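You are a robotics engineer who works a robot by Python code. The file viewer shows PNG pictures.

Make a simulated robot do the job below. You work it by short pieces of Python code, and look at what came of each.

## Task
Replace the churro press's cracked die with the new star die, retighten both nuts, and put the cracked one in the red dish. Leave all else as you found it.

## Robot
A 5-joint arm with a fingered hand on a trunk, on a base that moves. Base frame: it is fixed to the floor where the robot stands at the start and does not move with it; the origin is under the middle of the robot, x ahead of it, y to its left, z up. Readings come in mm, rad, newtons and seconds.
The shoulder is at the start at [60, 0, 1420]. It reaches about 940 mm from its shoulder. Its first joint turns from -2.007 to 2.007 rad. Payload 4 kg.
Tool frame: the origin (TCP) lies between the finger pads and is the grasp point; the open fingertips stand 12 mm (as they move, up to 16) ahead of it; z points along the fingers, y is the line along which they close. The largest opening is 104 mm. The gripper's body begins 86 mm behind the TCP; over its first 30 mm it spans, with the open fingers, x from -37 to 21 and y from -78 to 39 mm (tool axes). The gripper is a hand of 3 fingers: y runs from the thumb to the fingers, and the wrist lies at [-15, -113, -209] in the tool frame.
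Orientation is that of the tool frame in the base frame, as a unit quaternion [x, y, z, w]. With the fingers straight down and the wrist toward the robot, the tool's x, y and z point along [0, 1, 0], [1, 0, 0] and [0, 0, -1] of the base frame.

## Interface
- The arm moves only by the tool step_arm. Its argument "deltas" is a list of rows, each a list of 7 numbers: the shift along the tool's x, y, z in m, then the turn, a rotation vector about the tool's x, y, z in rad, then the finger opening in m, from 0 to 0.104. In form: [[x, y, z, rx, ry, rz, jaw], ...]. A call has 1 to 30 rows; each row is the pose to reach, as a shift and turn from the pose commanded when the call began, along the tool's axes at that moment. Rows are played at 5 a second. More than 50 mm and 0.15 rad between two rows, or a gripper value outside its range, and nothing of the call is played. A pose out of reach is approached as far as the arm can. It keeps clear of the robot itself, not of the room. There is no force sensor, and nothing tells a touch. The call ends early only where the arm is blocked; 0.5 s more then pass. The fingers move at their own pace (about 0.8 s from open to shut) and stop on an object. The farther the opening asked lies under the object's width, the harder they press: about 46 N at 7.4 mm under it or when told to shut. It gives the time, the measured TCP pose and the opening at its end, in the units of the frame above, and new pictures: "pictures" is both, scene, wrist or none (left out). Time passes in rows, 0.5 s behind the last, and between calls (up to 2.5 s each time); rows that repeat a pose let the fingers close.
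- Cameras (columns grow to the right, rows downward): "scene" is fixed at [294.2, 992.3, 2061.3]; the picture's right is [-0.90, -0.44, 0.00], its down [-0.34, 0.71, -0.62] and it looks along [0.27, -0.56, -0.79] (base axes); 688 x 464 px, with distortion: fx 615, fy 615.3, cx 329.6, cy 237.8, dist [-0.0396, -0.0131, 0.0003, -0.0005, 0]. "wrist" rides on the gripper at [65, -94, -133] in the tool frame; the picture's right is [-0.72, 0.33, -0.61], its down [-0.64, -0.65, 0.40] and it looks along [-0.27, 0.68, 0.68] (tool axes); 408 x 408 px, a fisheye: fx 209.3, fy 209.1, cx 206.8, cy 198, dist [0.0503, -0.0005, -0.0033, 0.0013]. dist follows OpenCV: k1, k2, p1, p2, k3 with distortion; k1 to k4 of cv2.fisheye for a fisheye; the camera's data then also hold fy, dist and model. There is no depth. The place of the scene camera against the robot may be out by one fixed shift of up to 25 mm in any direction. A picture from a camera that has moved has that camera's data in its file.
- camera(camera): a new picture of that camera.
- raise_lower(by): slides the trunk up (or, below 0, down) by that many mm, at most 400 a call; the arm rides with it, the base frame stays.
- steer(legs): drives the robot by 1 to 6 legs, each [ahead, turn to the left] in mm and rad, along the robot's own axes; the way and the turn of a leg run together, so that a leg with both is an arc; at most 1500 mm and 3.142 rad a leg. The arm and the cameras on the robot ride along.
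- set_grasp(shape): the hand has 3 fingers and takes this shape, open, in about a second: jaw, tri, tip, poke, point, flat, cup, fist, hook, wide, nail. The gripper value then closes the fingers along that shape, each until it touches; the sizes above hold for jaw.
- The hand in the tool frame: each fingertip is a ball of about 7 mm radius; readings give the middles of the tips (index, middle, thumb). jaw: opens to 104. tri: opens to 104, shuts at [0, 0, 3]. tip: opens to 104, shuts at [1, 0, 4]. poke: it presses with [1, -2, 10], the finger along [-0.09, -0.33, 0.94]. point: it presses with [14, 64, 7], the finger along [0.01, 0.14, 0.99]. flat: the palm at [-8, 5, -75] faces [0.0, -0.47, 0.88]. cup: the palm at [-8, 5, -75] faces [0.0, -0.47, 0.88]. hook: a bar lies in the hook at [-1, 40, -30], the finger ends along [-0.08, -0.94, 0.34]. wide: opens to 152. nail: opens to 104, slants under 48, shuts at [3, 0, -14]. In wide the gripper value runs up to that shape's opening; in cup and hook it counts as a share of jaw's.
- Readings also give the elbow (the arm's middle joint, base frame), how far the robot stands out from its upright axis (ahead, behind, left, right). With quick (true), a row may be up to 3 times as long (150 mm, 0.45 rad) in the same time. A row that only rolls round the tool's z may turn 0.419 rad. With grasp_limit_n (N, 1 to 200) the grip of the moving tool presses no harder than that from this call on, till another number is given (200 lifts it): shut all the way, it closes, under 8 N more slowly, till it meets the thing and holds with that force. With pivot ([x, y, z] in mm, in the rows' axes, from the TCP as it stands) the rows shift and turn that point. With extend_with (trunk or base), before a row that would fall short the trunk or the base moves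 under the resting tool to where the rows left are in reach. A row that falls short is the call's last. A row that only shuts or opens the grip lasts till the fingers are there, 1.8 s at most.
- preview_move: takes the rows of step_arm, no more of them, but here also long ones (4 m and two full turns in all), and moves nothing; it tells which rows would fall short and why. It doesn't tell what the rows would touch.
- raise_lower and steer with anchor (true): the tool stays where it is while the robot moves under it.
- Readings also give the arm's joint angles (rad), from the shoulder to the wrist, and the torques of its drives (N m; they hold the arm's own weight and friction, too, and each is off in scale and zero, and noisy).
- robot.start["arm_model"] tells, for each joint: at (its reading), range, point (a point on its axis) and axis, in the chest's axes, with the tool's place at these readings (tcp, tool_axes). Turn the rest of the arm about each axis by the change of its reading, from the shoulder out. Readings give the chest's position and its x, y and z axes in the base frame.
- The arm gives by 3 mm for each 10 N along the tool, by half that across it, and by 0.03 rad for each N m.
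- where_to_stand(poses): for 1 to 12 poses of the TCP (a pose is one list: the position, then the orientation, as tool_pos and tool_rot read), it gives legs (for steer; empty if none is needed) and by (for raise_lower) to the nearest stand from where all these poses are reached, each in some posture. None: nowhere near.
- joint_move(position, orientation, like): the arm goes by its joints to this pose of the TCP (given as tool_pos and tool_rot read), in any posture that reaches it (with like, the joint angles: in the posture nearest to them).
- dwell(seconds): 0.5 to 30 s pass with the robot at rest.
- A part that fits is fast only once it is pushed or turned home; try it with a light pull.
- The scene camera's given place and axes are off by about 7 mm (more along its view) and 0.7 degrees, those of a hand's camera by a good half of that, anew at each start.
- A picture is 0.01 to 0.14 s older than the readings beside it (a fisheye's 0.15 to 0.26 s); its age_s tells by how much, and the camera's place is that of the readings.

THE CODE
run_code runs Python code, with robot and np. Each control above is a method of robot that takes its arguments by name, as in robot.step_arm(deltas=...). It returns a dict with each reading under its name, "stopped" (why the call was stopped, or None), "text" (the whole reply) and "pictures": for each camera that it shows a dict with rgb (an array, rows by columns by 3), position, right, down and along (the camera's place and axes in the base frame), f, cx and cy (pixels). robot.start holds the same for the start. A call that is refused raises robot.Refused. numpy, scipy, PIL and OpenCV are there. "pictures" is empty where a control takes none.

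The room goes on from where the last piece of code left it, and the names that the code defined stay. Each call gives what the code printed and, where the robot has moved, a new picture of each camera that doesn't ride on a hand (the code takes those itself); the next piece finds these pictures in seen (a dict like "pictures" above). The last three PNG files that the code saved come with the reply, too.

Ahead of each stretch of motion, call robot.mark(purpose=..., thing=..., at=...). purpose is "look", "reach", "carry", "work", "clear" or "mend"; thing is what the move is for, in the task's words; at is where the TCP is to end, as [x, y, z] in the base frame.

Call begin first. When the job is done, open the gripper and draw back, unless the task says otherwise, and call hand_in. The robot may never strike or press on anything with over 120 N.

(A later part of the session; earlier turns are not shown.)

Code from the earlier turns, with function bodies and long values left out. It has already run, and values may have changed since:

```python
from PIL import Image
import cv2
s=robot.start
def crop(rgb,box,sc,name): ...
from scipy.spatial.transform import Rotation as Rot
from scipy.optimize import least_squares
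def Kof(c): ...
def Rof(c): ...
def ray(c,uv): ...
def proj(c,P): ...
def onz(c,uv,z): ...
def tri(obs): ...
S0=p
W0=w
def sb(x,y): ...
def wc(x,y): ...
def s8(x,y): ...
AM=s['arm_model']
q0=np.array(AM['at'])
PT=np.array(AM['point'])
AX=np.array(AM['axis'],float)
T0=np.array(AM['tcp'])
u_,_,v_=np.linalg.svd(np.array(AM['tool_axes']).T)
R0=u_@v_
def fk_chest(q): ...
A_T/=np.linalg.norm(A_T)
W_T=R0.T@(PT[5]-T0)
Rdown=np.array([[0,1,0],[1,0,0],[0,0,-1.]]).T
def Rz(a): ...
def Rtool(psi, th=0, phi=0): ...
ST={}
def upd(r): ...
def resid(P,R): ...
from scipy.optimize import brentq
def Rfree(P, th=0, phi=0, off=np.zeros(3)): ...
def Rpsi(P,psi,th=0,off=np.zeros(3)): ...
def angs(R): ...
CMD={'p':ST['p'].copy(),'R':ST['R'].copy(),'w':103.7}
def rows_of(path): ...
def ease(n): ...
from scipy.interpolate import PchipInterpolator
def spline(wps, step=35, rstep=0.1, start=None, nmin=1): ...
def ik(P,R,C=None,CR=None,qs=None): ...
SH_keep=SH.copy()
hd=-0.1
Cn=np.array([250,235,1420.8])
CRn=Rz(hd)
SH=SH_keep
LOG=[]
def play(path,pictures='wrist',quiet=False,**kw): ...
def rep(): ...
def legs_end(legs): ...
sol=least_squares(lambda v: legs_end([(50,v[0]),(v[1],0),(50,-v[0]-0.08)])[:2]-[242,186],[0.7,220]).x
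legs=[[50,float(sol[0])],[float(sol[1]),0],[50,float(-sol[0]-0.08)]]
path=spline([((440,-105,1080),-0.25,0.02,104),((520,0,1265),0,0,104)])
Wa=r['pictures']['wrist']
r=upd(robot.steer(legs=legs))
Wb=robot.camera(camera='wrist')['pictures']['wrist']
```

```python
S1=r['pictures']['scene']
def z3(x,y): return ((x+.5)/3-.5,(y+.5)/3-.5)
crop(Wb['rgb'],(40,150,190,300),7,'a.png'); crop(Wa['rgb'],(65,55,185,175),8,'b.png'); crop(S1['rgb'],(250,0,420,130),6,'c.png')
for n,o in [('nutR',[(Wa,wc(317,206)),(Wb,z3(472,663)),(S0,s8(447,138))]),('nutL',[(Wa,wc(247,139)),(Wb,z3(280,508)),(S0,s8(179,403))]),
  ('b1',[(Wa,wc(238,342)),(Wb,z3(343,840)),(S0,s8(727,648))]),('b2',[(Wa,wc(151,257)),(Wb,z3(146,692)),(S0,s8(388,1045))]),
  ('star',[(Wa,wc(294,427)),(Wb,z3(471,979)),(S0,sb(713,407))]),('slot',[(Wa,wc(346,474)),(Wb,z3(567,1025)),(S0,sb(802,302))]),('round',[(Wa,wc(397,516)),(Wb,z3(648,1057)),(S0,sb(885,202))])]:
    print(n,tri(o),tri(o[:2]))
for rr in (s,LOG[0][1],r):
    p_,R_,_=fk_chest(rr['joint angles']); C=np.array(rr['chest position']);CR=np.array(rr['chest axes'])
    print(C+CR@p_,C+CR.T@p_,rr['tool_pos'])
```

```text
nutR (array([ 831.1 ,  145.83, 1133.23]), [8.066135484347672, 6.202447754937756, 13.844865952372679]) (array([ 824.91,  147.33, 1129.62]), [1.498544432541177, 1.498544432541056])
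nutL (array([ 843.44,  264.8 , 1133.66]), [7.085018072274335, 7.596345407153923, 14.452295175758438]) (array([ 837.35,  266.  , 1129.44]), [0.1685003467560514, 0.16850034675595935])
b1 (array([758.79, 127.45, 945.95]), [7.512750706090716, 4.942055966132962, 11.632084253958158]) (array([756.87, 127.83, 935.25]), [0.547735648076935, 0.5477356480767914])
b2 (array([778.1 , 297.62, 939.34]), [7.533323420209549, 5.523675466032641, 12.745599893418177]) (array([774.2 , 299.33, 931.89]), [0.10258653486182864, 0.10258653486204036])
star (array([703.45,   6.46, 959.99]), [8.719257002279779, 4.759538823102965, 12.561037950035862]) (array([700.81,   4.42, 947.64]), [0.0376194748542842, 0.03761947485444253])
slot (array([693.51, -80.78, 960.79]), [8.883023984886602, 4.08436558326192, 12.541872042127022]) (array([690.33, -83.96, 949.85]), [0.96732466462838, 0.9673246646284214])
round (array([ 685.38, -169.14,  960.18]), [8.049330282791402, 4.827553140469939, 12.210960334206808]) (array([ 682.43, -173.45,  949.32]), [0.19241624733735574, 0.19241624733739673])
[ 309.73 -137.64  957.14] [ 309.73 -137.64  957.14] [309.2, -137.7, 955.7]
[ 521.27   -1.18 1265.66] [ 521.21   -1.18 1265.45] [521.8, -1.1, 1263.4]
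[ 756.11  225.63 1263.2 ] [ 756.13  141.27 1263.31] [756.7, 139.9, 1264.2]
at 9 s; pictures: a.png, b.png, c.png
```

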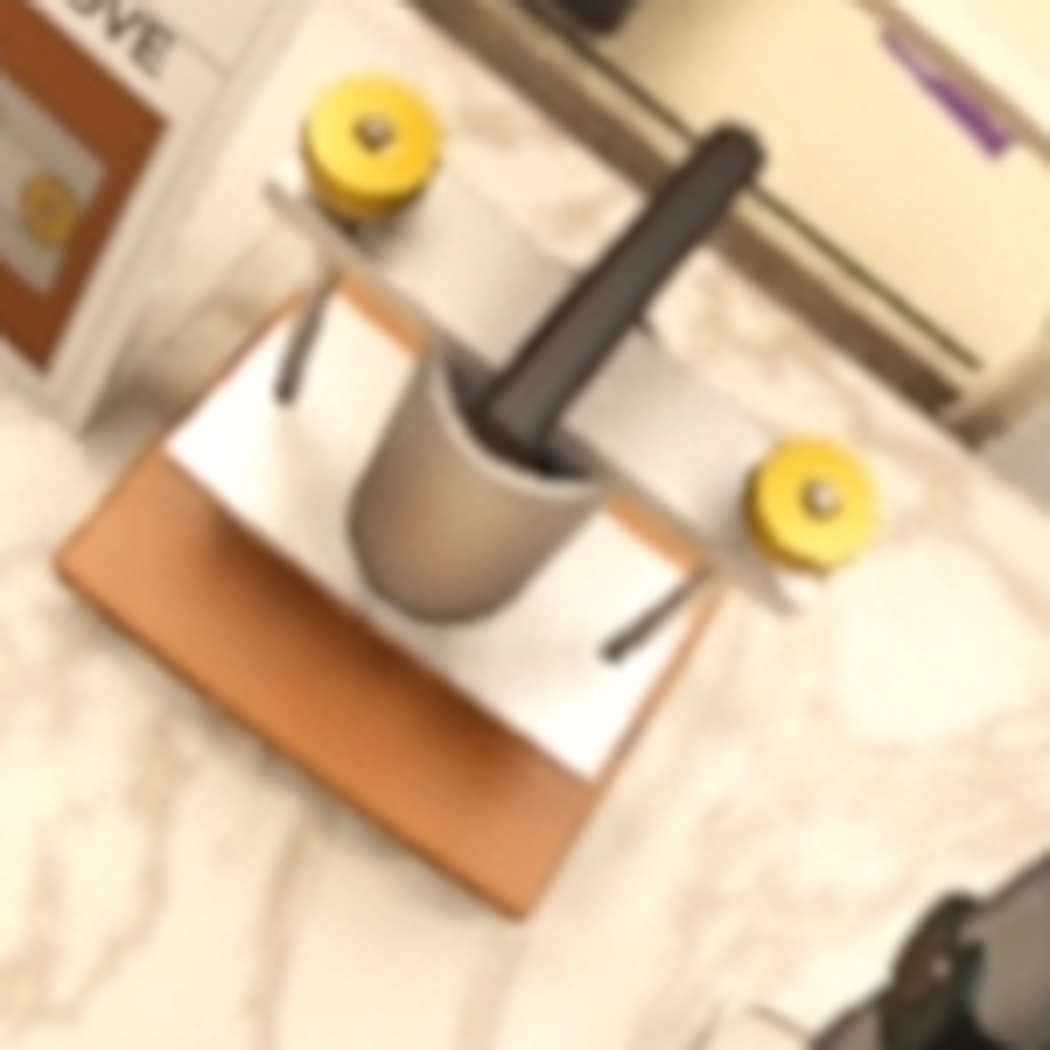

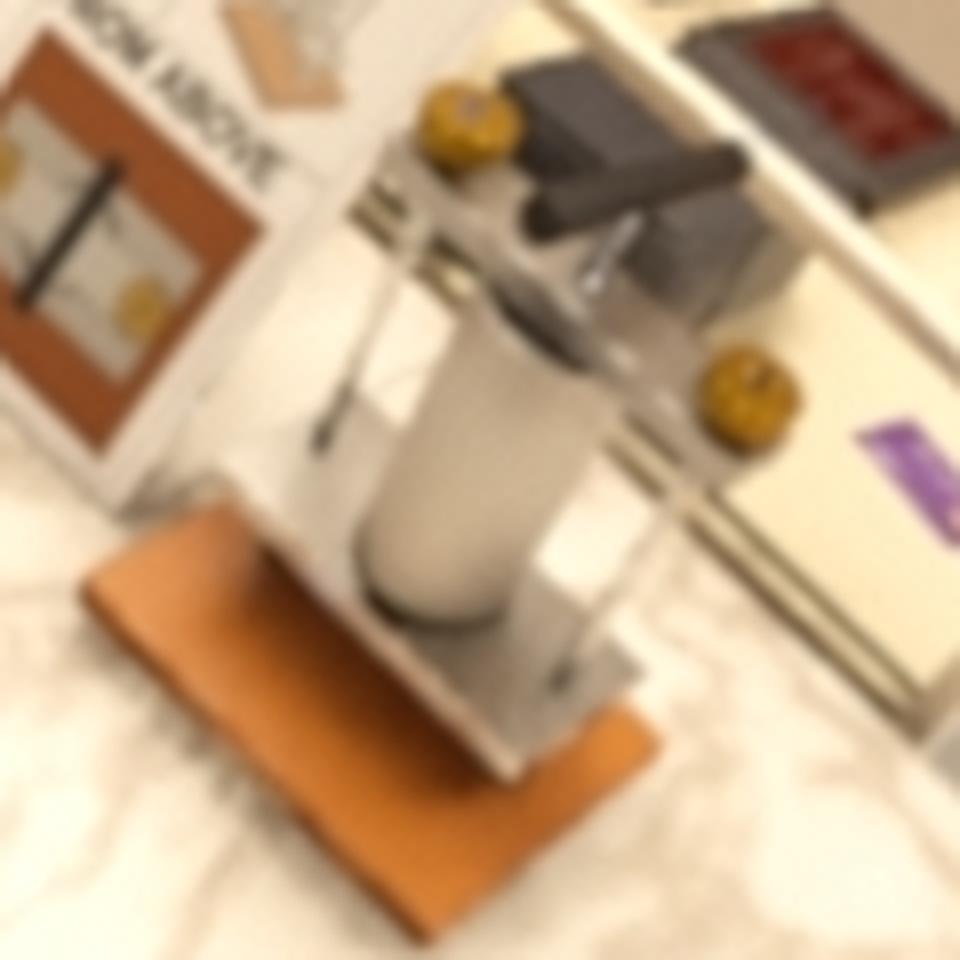

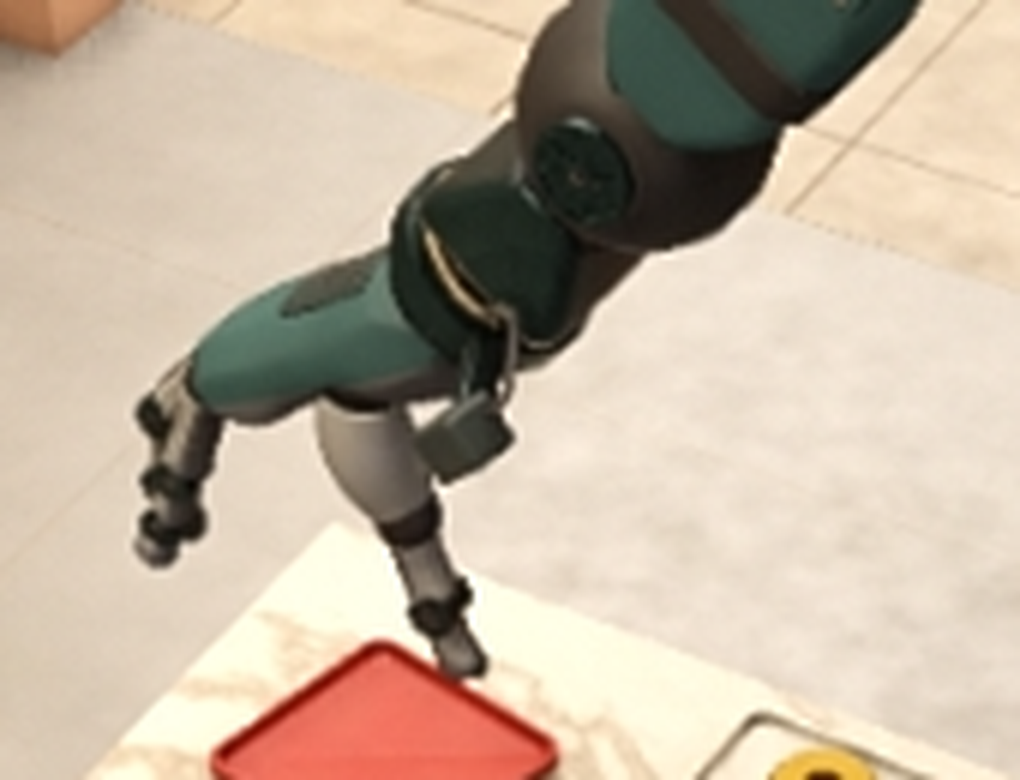

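```python
READS=[]
def upd(r):
    ST['r']=r; ST['p']=np.array(r['tool_pos']); ST['R']=Rot.from_quat(r['tool_rot']).as_matrix()
    READS.append(r)
    ST['C']=np.mean([x['chest position'] for x in READS],0)
    ST['CR']=Rot.from_matrix([np.array(x['chest axes']) for x in READS]).mean().as_matrix()
    return r
upd(r)
robot.mark(purpose='reach',thing='right nut of the churro press',at=[818,147,1185])
r2=upd(robot.set_grasp(shape='tip')); print(r2['text'])
SH=ST['C']+ST['CR']@np.array([60,0,0.]); print(SH)
def fkw(r):
    p_,R_,_=fk_chest(r['joint angles']); return ST['C']+ST['CR']@p_, ST['CR']@R_
print(fkw(r2)[0])
CMD.update(p=(ST['p']+fkw(r2)[0])/2,R=fkw(r2)[1],w=104)
print(resid(CMD['p'],CMD['R']))
path=spline([((812,146,1190),0,0,52)],step=25)
r=play(path); Wc=r['pictures']['wrist']; print(r['fingertips'],fkw(r)[0])
crop(Wc['rgb'],(0,0,408,408),3,'b.png')
```

```text
clock: 10.0
tool_pos: [756.9, 140.0, 1264.2]
tool_rot: [0.747, 0.664, 0.001, 0.0]
width: 103.2
shape: tip
fingertips: [[1.2, 58.7, 3.3], [-8.9, -3.2, -45.9], [0.3, -58.4, 2.2]]
joint angles: [0.033, 0.227, 0.0, 2.302, 0.0, -0.035, 0.003]
joint torques: [0.1, -11.19, 0.15, -6.67, 0.02, -0.67, -0.05]
elbow: [408.7, 165.3, 1740.8]
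trunk travel left (down, up): [-933.0, 57.0]
robot x, y, heading: [237.7, 181.5, -0.084]
stands out: [589.0, 286.0, 326.0, 326.0]
chest position: [236.5, 183.3, 1418.5]
chest axes: [[0.9968, -0.0799, 0.0], [0.0799, 0.9968, -0.0001], [0.0, 0.0001, 1.0]]
[ 296.26  188.22 1418.5 ]
[ 756.2   225.28 1263.23]
0.0741245158280077
t 11.1 p [ 761.7  133.2 1257. ] err [-50.3 -12.8  67. ] rot err [ 0.97 -0.05 -2.72] ang [-9.08  0.08  0.97] w 91.7 tq [0.65, -10.94, -0.24, -6.81, 0.02, -0.55, 0.02]
[[-0.2, 53.8, 4.5], [-9.0, -2.6, -47.7], [0.5, -55.3, 2.9]] [ 762.83  217.97 1256.26]
at 11 s; pictures: scene, b.png
```

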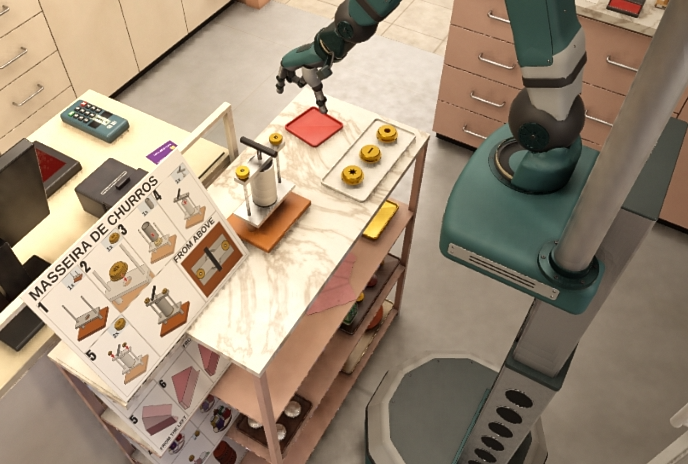

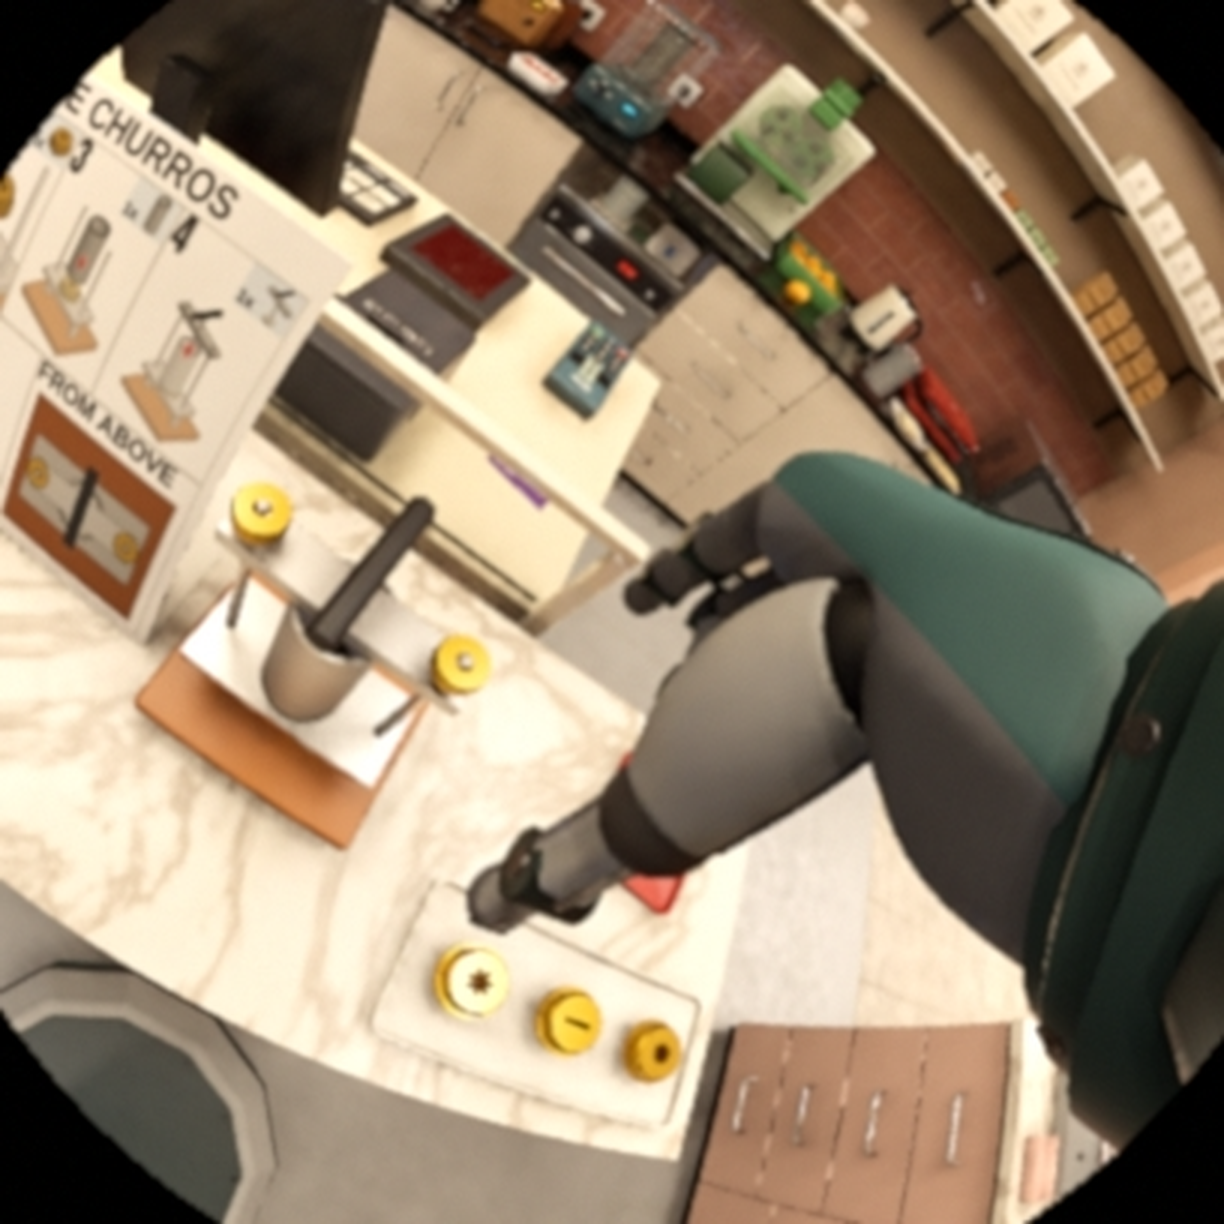

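```python
print(r['text'])
def upd(r):
    ST['r']=r; ST['p']=np.array(r['tool_pos']); ST['R']=Rot.from_quat(r['tool_rot']).as_matrix()
    if not any(r is x for x in READS): READS.append(r)
    ST['C']=np.mean([x['chest position'] for x in READS],0)
    ST['CR']=Rot.from_matrix([np.array(x['chest axes']).T for x in READS]).mean().as_matrix()
    return r
upd(r); SH=ST['C']+ST['CR']@np.array([60,0,0.]); print(SH,fkw(r)[0],np.degrees(angs(fkw(r)[1])))
pv=robot.preview_move(deltas=[[0,0,0,0,0,0,0.092]]); print(pv)
print(ST['p']+np.array(r['fingertips'])@ST['R'].T)
```

```text
clock: 11.1
tool_pos: [761.7, 133.2, 1257.0]
tool_rot: [0.761, 0.649, 0.006, -0.006]
width: 91.7
shape: tip
fingertips: [[-0.2, 53.8, 4.5], [-9.0, -2.6, -47.7], [0.5, -55.3, 2.9]]
joint angles: [0.051, 0.258, 0.0, 2.286, 0.0, -0.049, 0.03]
joint torques: [0.65, -10.94, -0.24, -6.81, 0.02, -0.55, 0.02]
elbow: [419.1, 162.4, 1736.9]
out of reach, approached as far as the arm can: row 1 (row 1: the arm can't take that pose from this posture; short by 10.0 mm and 0.07 rad)
joints allow a turn about the tool's z of: [0.0, 0.0]
trunk travel left (down, up): [-933.0, 57.0]
robot x, y, heading: [237.7, 181.5, -0.084]
stands out: [590.0, 286.0, 326.0, 326.0]
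chest position: [236.6, 183.2, 1418.5]
chest axes: [[0.9968, -0.08, -0.0001], [0.08, 0.9968, 0.0], [0.0001, 0.0, 1.0]]
[ 296.31  178.52 1418.5 ] [ 761.59  133.3  1256.26] [-8.9  -0.03  1.03]
{'stopped': None, 'text': 'every row is in reach\nfingertips at the last pose, as now bent (base frame): [[814.0, 125.0, 1253.0], [757.0, 124.0, 1304.0], [707.0, 142.0, 1254.0]]', 'every row is in reach': '', 'fingertips at the last pose, as now bent (base frame)': [[814.0, 125.0, 1253.0], [757.0, 124.0, 1304.0], [707.0, 142.0, 1254.0]], 'pictures': {}}
[[ 814.8   124.59 1252.42]
 [ 757.65  123.92 1304.54]
 [ 707.18  142.47 1254.18]]
at 11 s; pictures: scene
```

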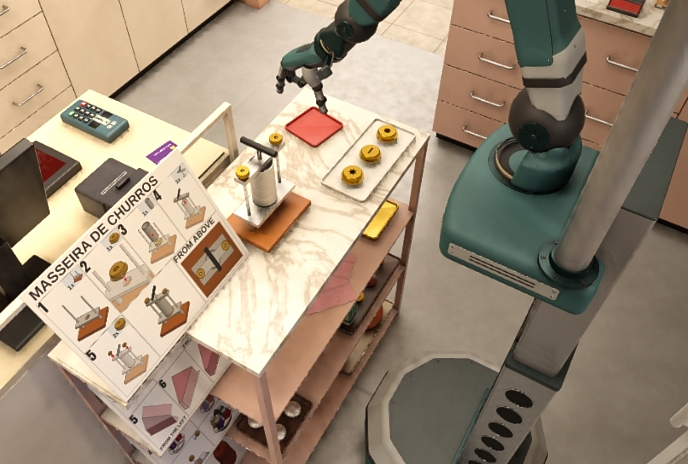

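```python
def resync():
    r=ST['r']; CMD.update(p=(ST['p']+fkw(r)[0])/2,R=fkw(r)[1])
def play(path,pictures='wrist',quiet=False,**kw):
    for P,R,_ in path: assert abs(resid(P,R))<0.012,('infeasible',P,resid(P,R))
    r=None
    for i in range(0,len(path),30):
        seg=path[i:i+30]; last=i+30>=len(path)
        a=dict(deltas=rows_of(seg),**kw)
        if last and pictures: a['pictures']=pictures
        r=upd(robot.step_arm(**a))
        CMD.update(p=np.array(seg[-1][0],float),R=seg[-1][1],w=seg[-1][2])
        LOG.append((dict(CMD),r))
        if r['stopped'] or 'out of reach' in r['text'] or 'blocked' in r['text']:
            print(r['text']); resync(); raise RuntimeError('stopped: %s'%r['stopped'])
    if not quiet: rep()
    return r
def rep():
    r=ST['r']; print('t',r['clock'],'p',ST['p'],'err',ST['p']-CMD['p'],'fkerr',fkw(r)[0]-CMD['p'],'roterr',np.degrees(Rot.from_matrix(ST['R']@CMD['R'].T).as_rotvec()),'ang',np.degrees(angs(ST['R'])),'w',r['width'],'tq',[r['joint torques'][i] for i in (0,1,3,5,6)])
resync(); CMD['w']=92
VIEWS={'Wb':(Wb,READS[0]),'Wc':(Wc,r)}
path=spline([((815,146,1180),0,0,52)],step=25)
r=play(path); Wd=r['pictures']['wrist']; VIEWS['Wd']=(Wd,r); print(r['fingertips'])
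crop(Wd['rgb'],(0,0,408,408),3,'b.png')
```

```text
t 12.5 p [ 816.7  145.2 1180.6] err [ 1.7 -0.8  0.6] fkerr [ 0.83  0.73 -1.03] roterr [ 0.25  0.07 -0.09] ang [-5.35  0.09  0.24] w 42.2 tq [0.17, -15.35, -5.43, -0.69, 0.03]
[[0.9, 27.8, 4.0], [-8.4, -2.7, -48.2], [-0.2, -29.1, 3.0]]
at 13 s; pictures: scene, b.png
```

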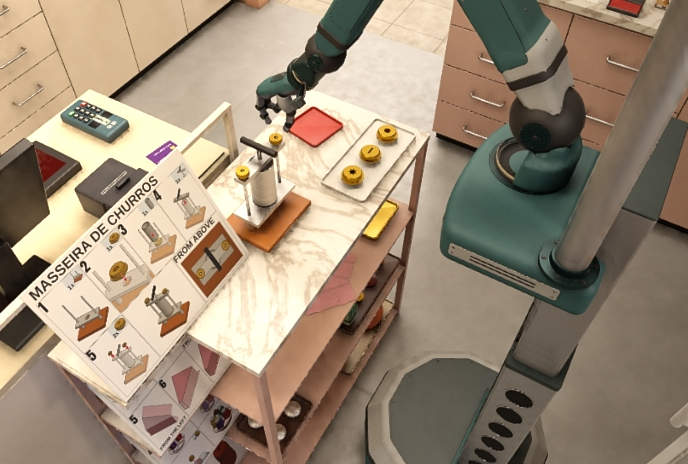

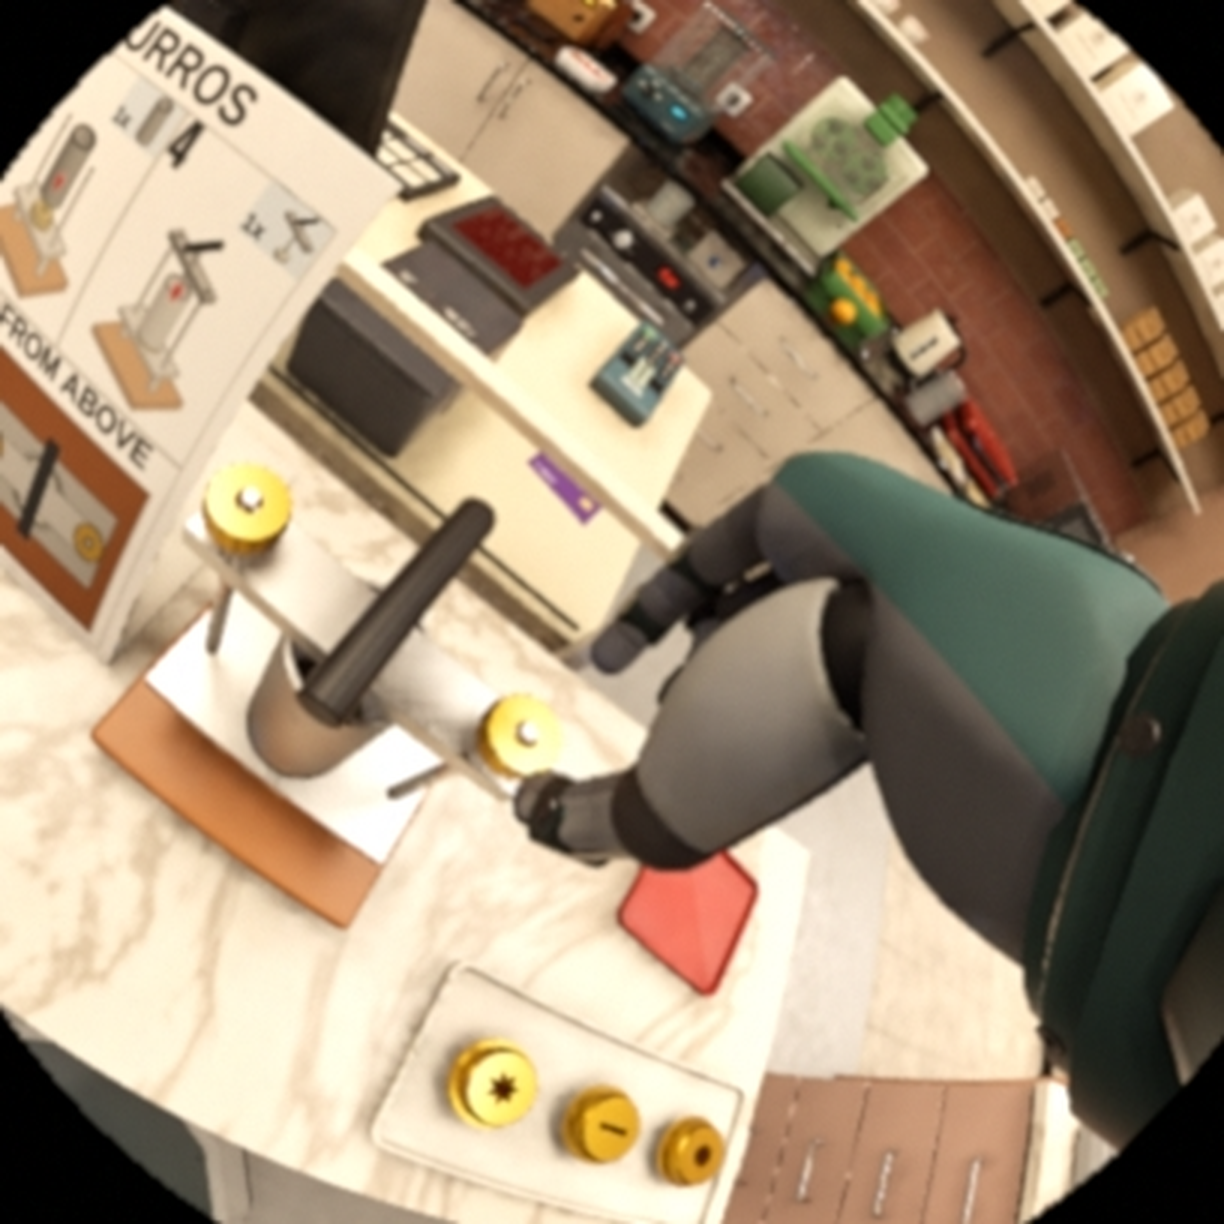

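```python
from PIL import ImageDraw
def mount(c,r):
    R=Rot.from_quat(r['tool_rot']).as_matrix(); return R.T@(c['position']-np.array(r['tool_pos'])),R.T@Rof(c)
for k,(c,rr) in VIEWS.items(): m=mount(c,rr); print(k,m[0],m[1].T.round(4).tolist())
MP=np.mean([mount(c,rr)[0] for c,rr in VIEWS.values()],0); MR=Rot.from_matrix([mount(c,rr)[1] for c,rr in VIEWS.values()]).mean().as_matrix()
def mkcam(c,P,R,mp=None,mr=None):
    mp=MP if mp is None else mp; mr=MR if mr is None else mr
    d=dict(c); M=R@mr; d.update(position=P+R@mp,right=M[:,0],down=M[:,1],along=M[:,2]); return d
def view(c,box,sc,name=None,lines=(),pts=(),grid=10,gamma=1.0):
    a=(255*(c['rgb']/255.)**gamma).astype(np.uint8)
    im=Image.fromarray(a).crop(box); im=im.resize((im.width*sc,im.height*sc),Image.BICUBIC); d=ImageDraw.Draw(im)
    T=lambda uv:[((u-box[0]+.5)*sc-.5,(v-box[1]+.5)*sc-.5) for u,v in np.array(uv).reshape(-1,2)]
    if grid:
        for u in range(-(-box[0]//grid)*grid,box[2],grid): x=T([u,0])[0][0]; d.line([(x,0),(x,7)],fill=(0,0,255)); d.text((x+2,7),str(u),fill=(0,0,255))
        for v in range(-(-box[1]//grid)*grid,box[3],grid): y=T([0,v])[0][1]; d.line([(0,y),(7,y)],fill=(0,0,255)); d.text((9,y-5),str(v),fill=(0,0,255))
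    for L in lines: d.line(T(proj(c,L)),fill=(0,200,255),width=1)
    for P in pts:
        x,y=T(proj(c,P))[0]; d.line([(x-5,y),(x+5,y)],fill=(255,0,255)); d.line([(x,y-5),(x,y+5)],fill=(255,0,255))
    if name: im.save(name)
    return im
def circ(C,r,n=(0,0,1),N=48):
    n=np.array(n,float); n/=np.linalg.norm(n); a=np.cross(n,[0.3,0.9,0.1]); a/=np.linalg.norm(a); b=np.cross(n,a); t=np.linspace(0,2*np.pi,N+1)[:,None]
    return np.array(C)+r*(np.cos(t)*a+np.sin(t)*b)
def tile(ims,name,cols=None):
    cols=cols or len(ims); w=max(i.width for i in ims); h=max(i.height for i in ims); rows=-(-len(ims)//cols)
    o=Image.new('RGB',(w*cols,h*rows))
    for k,i in enumerate(ims): o.paste(i,((k%cols)*w,(k//cols)*h))
    o.save(name)
ims=[]
for k,(c,rr) in VIEWS.items():
    ct=mkcam(c,np.zeros(3),np.eye(3))
    for j in (0,2):
        F=np.array(rr['fingertips'][j]); u=proj(ct,F); print(k,j,u); b=(int(u[0])-20,int(u[1])-20,int(u[0])+20,int(u[1])+20)
        ims.append(view(ct,b,10,lines=[circ(F,7,F-MP)],pts=[F],gamma=0.7))
tile([ims[i] for i in (0,2,4,1,3,5)],'a.png',3)
tile([view(Wd,(55,145,110,200),12,gamma=1.6),view(Wd,(145,220,200,275),12,gamma=1.6)],'b.png')
```

```text
Wb [  64.2   -94.68 -131.63] [[-0.7195, 0.3265, -0.6129], [-0.6408, -0.6524, 0.4046], [-0.2678, 0.6839, 0.6787]]
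Wc [  63.27  -94.09 -131.02] [[-0.7189, 0.3295, -0.612], [-0.6426, -0.6507, 0.4045], [-0.265, 0.6841, 0.6796]]
Wd [  64.51  -94.69 -130.98] [[-0.7197, 0.3249, -0.6136], [-0.6398, -0.6537, 0.4042], [-0.2698, 0.6835, 0.6783]]
Wb 0 [216.14 190.45]
Wb 2 [171.6  301.77]
Wc 0 [218.21 197.32]
Wc 2 [172.68 297.78]
Wd 0 [209.52 214.68]
Wd 2 [187.38 267.68]
at 13 s; pictures: a.png, b.png
```

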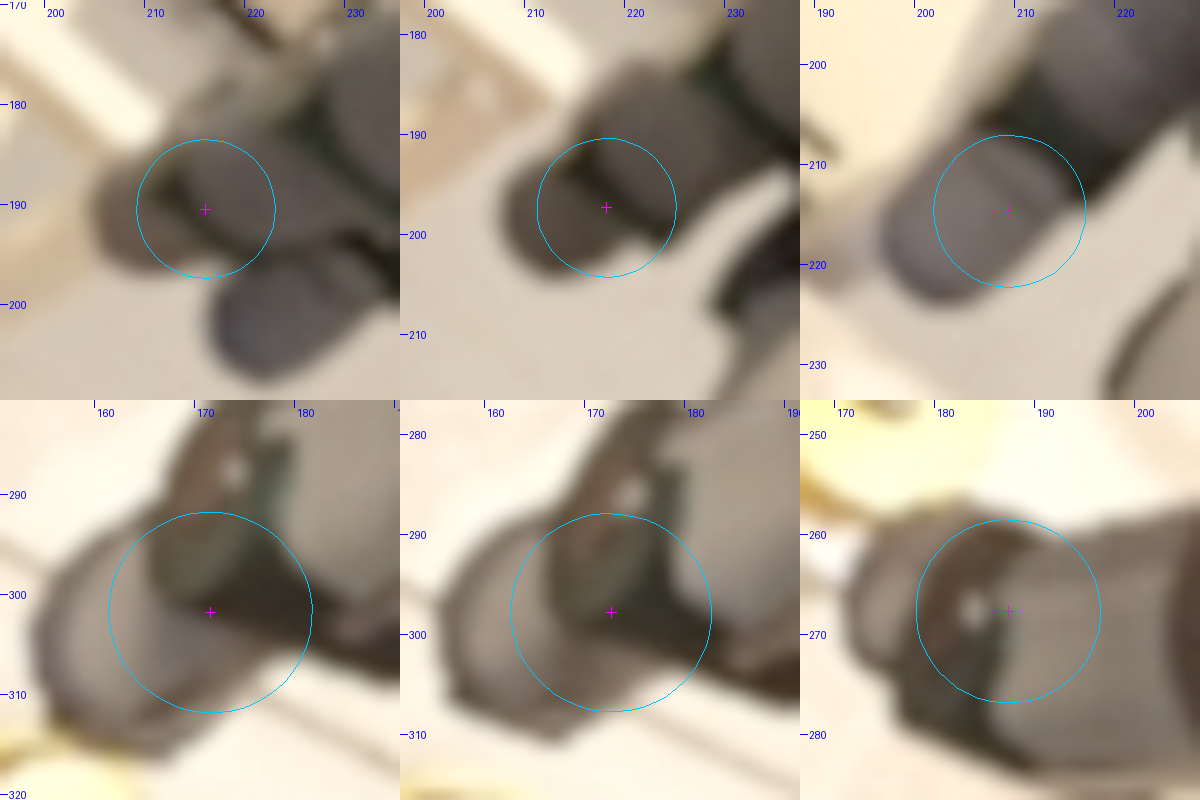

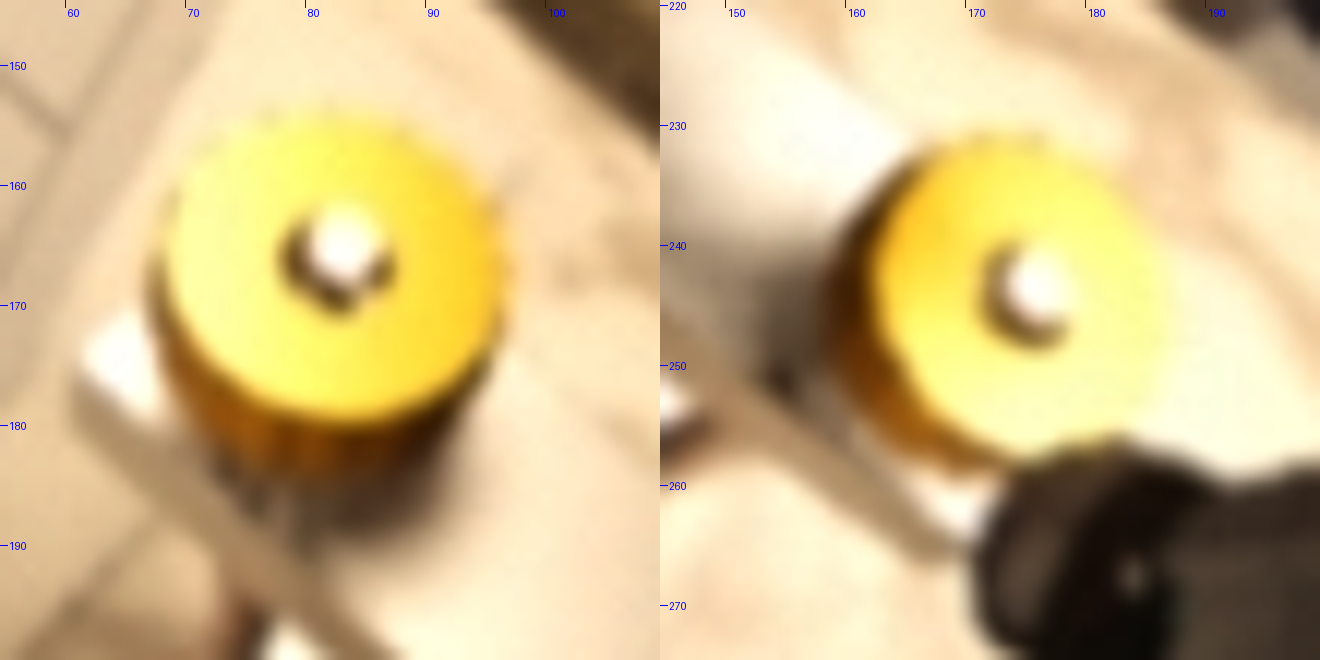

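```python
VIEWS['Wa']=(Wa,LOG[0][1]); VIEWS['W0']=(W0,s)
sift=cv2.SIFT_create(nfeatures=4000,contrastThreshold=0.015)
HM=np.ones((408,408),np.uint8)
cv2.fillPoly(HM,[np.array([(196,185),(230,160),(268,143),(408,190),(408,408),(335,380),(330,320),(288,265),(230,300),(160,322),(148,300),(165,255),(200,240),(194,220)])],0)
yy,xx=np.mgrid[:408,:408]; HM[np.hypot(xx-206.8,yy-198)>225]=0
FE={}
def feats(k):
    if k not in FE:
        g=cv2.cvtColor(VIEWS[k][0]['rgb'],cv2.COLOR_RGB2GRAY); g=cv2.resize(g,None,fx=2,fy=2,interpolation=cv2.INTER_CUBIC)
        kp,de=sift.detectAndCompute(g,cv2.resize(HM,None,fx=2,fy=2,interpolation=cv2.INTER_NEAREST))
        FE[k]=((np.array([q.pt for q in kp])-0.25+.5)/2-.5,de)
    return FE[k]
def match(a,b,tol=0.02):
    (ua,da),(ub,db)=feats(a),feats(b); m=cv2.BFMatcher().knnMatch(da,db,k=2)
    m=[x for x,y in m if x.distance<0.72*y.distance]
    A=ua[[x.queryIdx for x in m]];B=ub[[x.trainIdx for x in m]]
    ca,cb=VIEWS[a][0],VIEWS[b][0]; e=epi(ca,cb,A,B); k=np.abs(e)<tol
    return A[k],B[k]
def epi(ca,cb,A,B):
    ra=ray(ca,A).reshape(-1,3);rb=ray(cb,B).reshape(-1,3); t=cb['position']-ca['position']; t=t/np.linalg.norm(t)
    na=np.cross(t,ra); nb=np.cross(t,rb); return np.sum(na*rb,1)/np.sqrt(np.sum(na**2,1)+np.sum(nb**2,1))
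PAIRS={}
for a,b in [('Wb','Wc'),('Wb','Wd'),('Wc','Wd'),('Wa','Wb'),('Wa','Wd'),('W0','Wa'),('W0','Wb')]:
    A,B=match(a,b); PAIRS[a,b]=(A,B); out=[]
    for mode in range(3):
        cs=[]
        for k in (a,b):
            c,rr=VIEWS[k]
            if mode==1: c=mkcam(c,np.array(rr['tool_pos']),Rot.from_quat(rr['tool_rot']).as_matrix())
            if mode==2:
                p_,R_,_=fk_chest(rr['joint angles']); CR=np.array(rr['chest axes']).T; c=mkcam(c,np.array(rr['chest position'])+CR@p_,CR@R_)
            cs.append(c)
        e=epi(*cs,A,B)*209; out.append((np.median(e).round(2),np.median(np.abs(e)).round(2)))
    print(a,b,len(A),[(float(x),float(y)) for x,y in out])
for k in ('Wb','Wc','Wd'):
    c,rr=VIEWS[k]; P,R=fkw(rr); print(R.T@(c['position']-P),np.degrees(Rot.from_matrix(MR.T@R.T@Rof(c)).as_rotvec()))
```

```text
Wb Wc 661 [(-0.12, 0.23), (0.08, 0.28), (0.24, 0.39)]
Wb Wd 387 [(0.07, 0.18), (-0.08, 0.16), (0.15, 0.32)]
Wc Wd 404 [(-0.27, 0.43), (-0.73, 0.81), (-0.46, 0.65)]
Wa Wb 221 [(0.03, 0.2), (-0.11, 0.24), (0.03, 0.24)]
Wa Wd 163 [(-0.23, 0.25), (-0.31, 0.32), (-0.21, 0.25)]
W0 Wa 31 [(0.01, 0.31), (0.01, 0.31), (0.07, 0.24)]
W0 Wb 25 [(0.2, 0.48), (0.06, 0.36), (0.58, 0.61)]
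[  63.08  -93.72 -132.57] [-0.14  0.08  0.12]
[  63.66  -93.43 -131.83] [-0.13 -0.08 -0.04]
[  62.82  -93.82 -132.64] [-0.    0.06  0.09]
at 13 s; pictures: none, as the robot has not moved
```

```python
view(Wd,(20,140,200,320),7,'a.png',gamma=1.5); view(Wb,(40,150,190,300),8,'b.png',gamma=1.5); view(Wa,(65,55,185,175),10,'c.png',gamma=1.2)
```

```text
at 13 s; pictures: a.png, b.png, c.png
```

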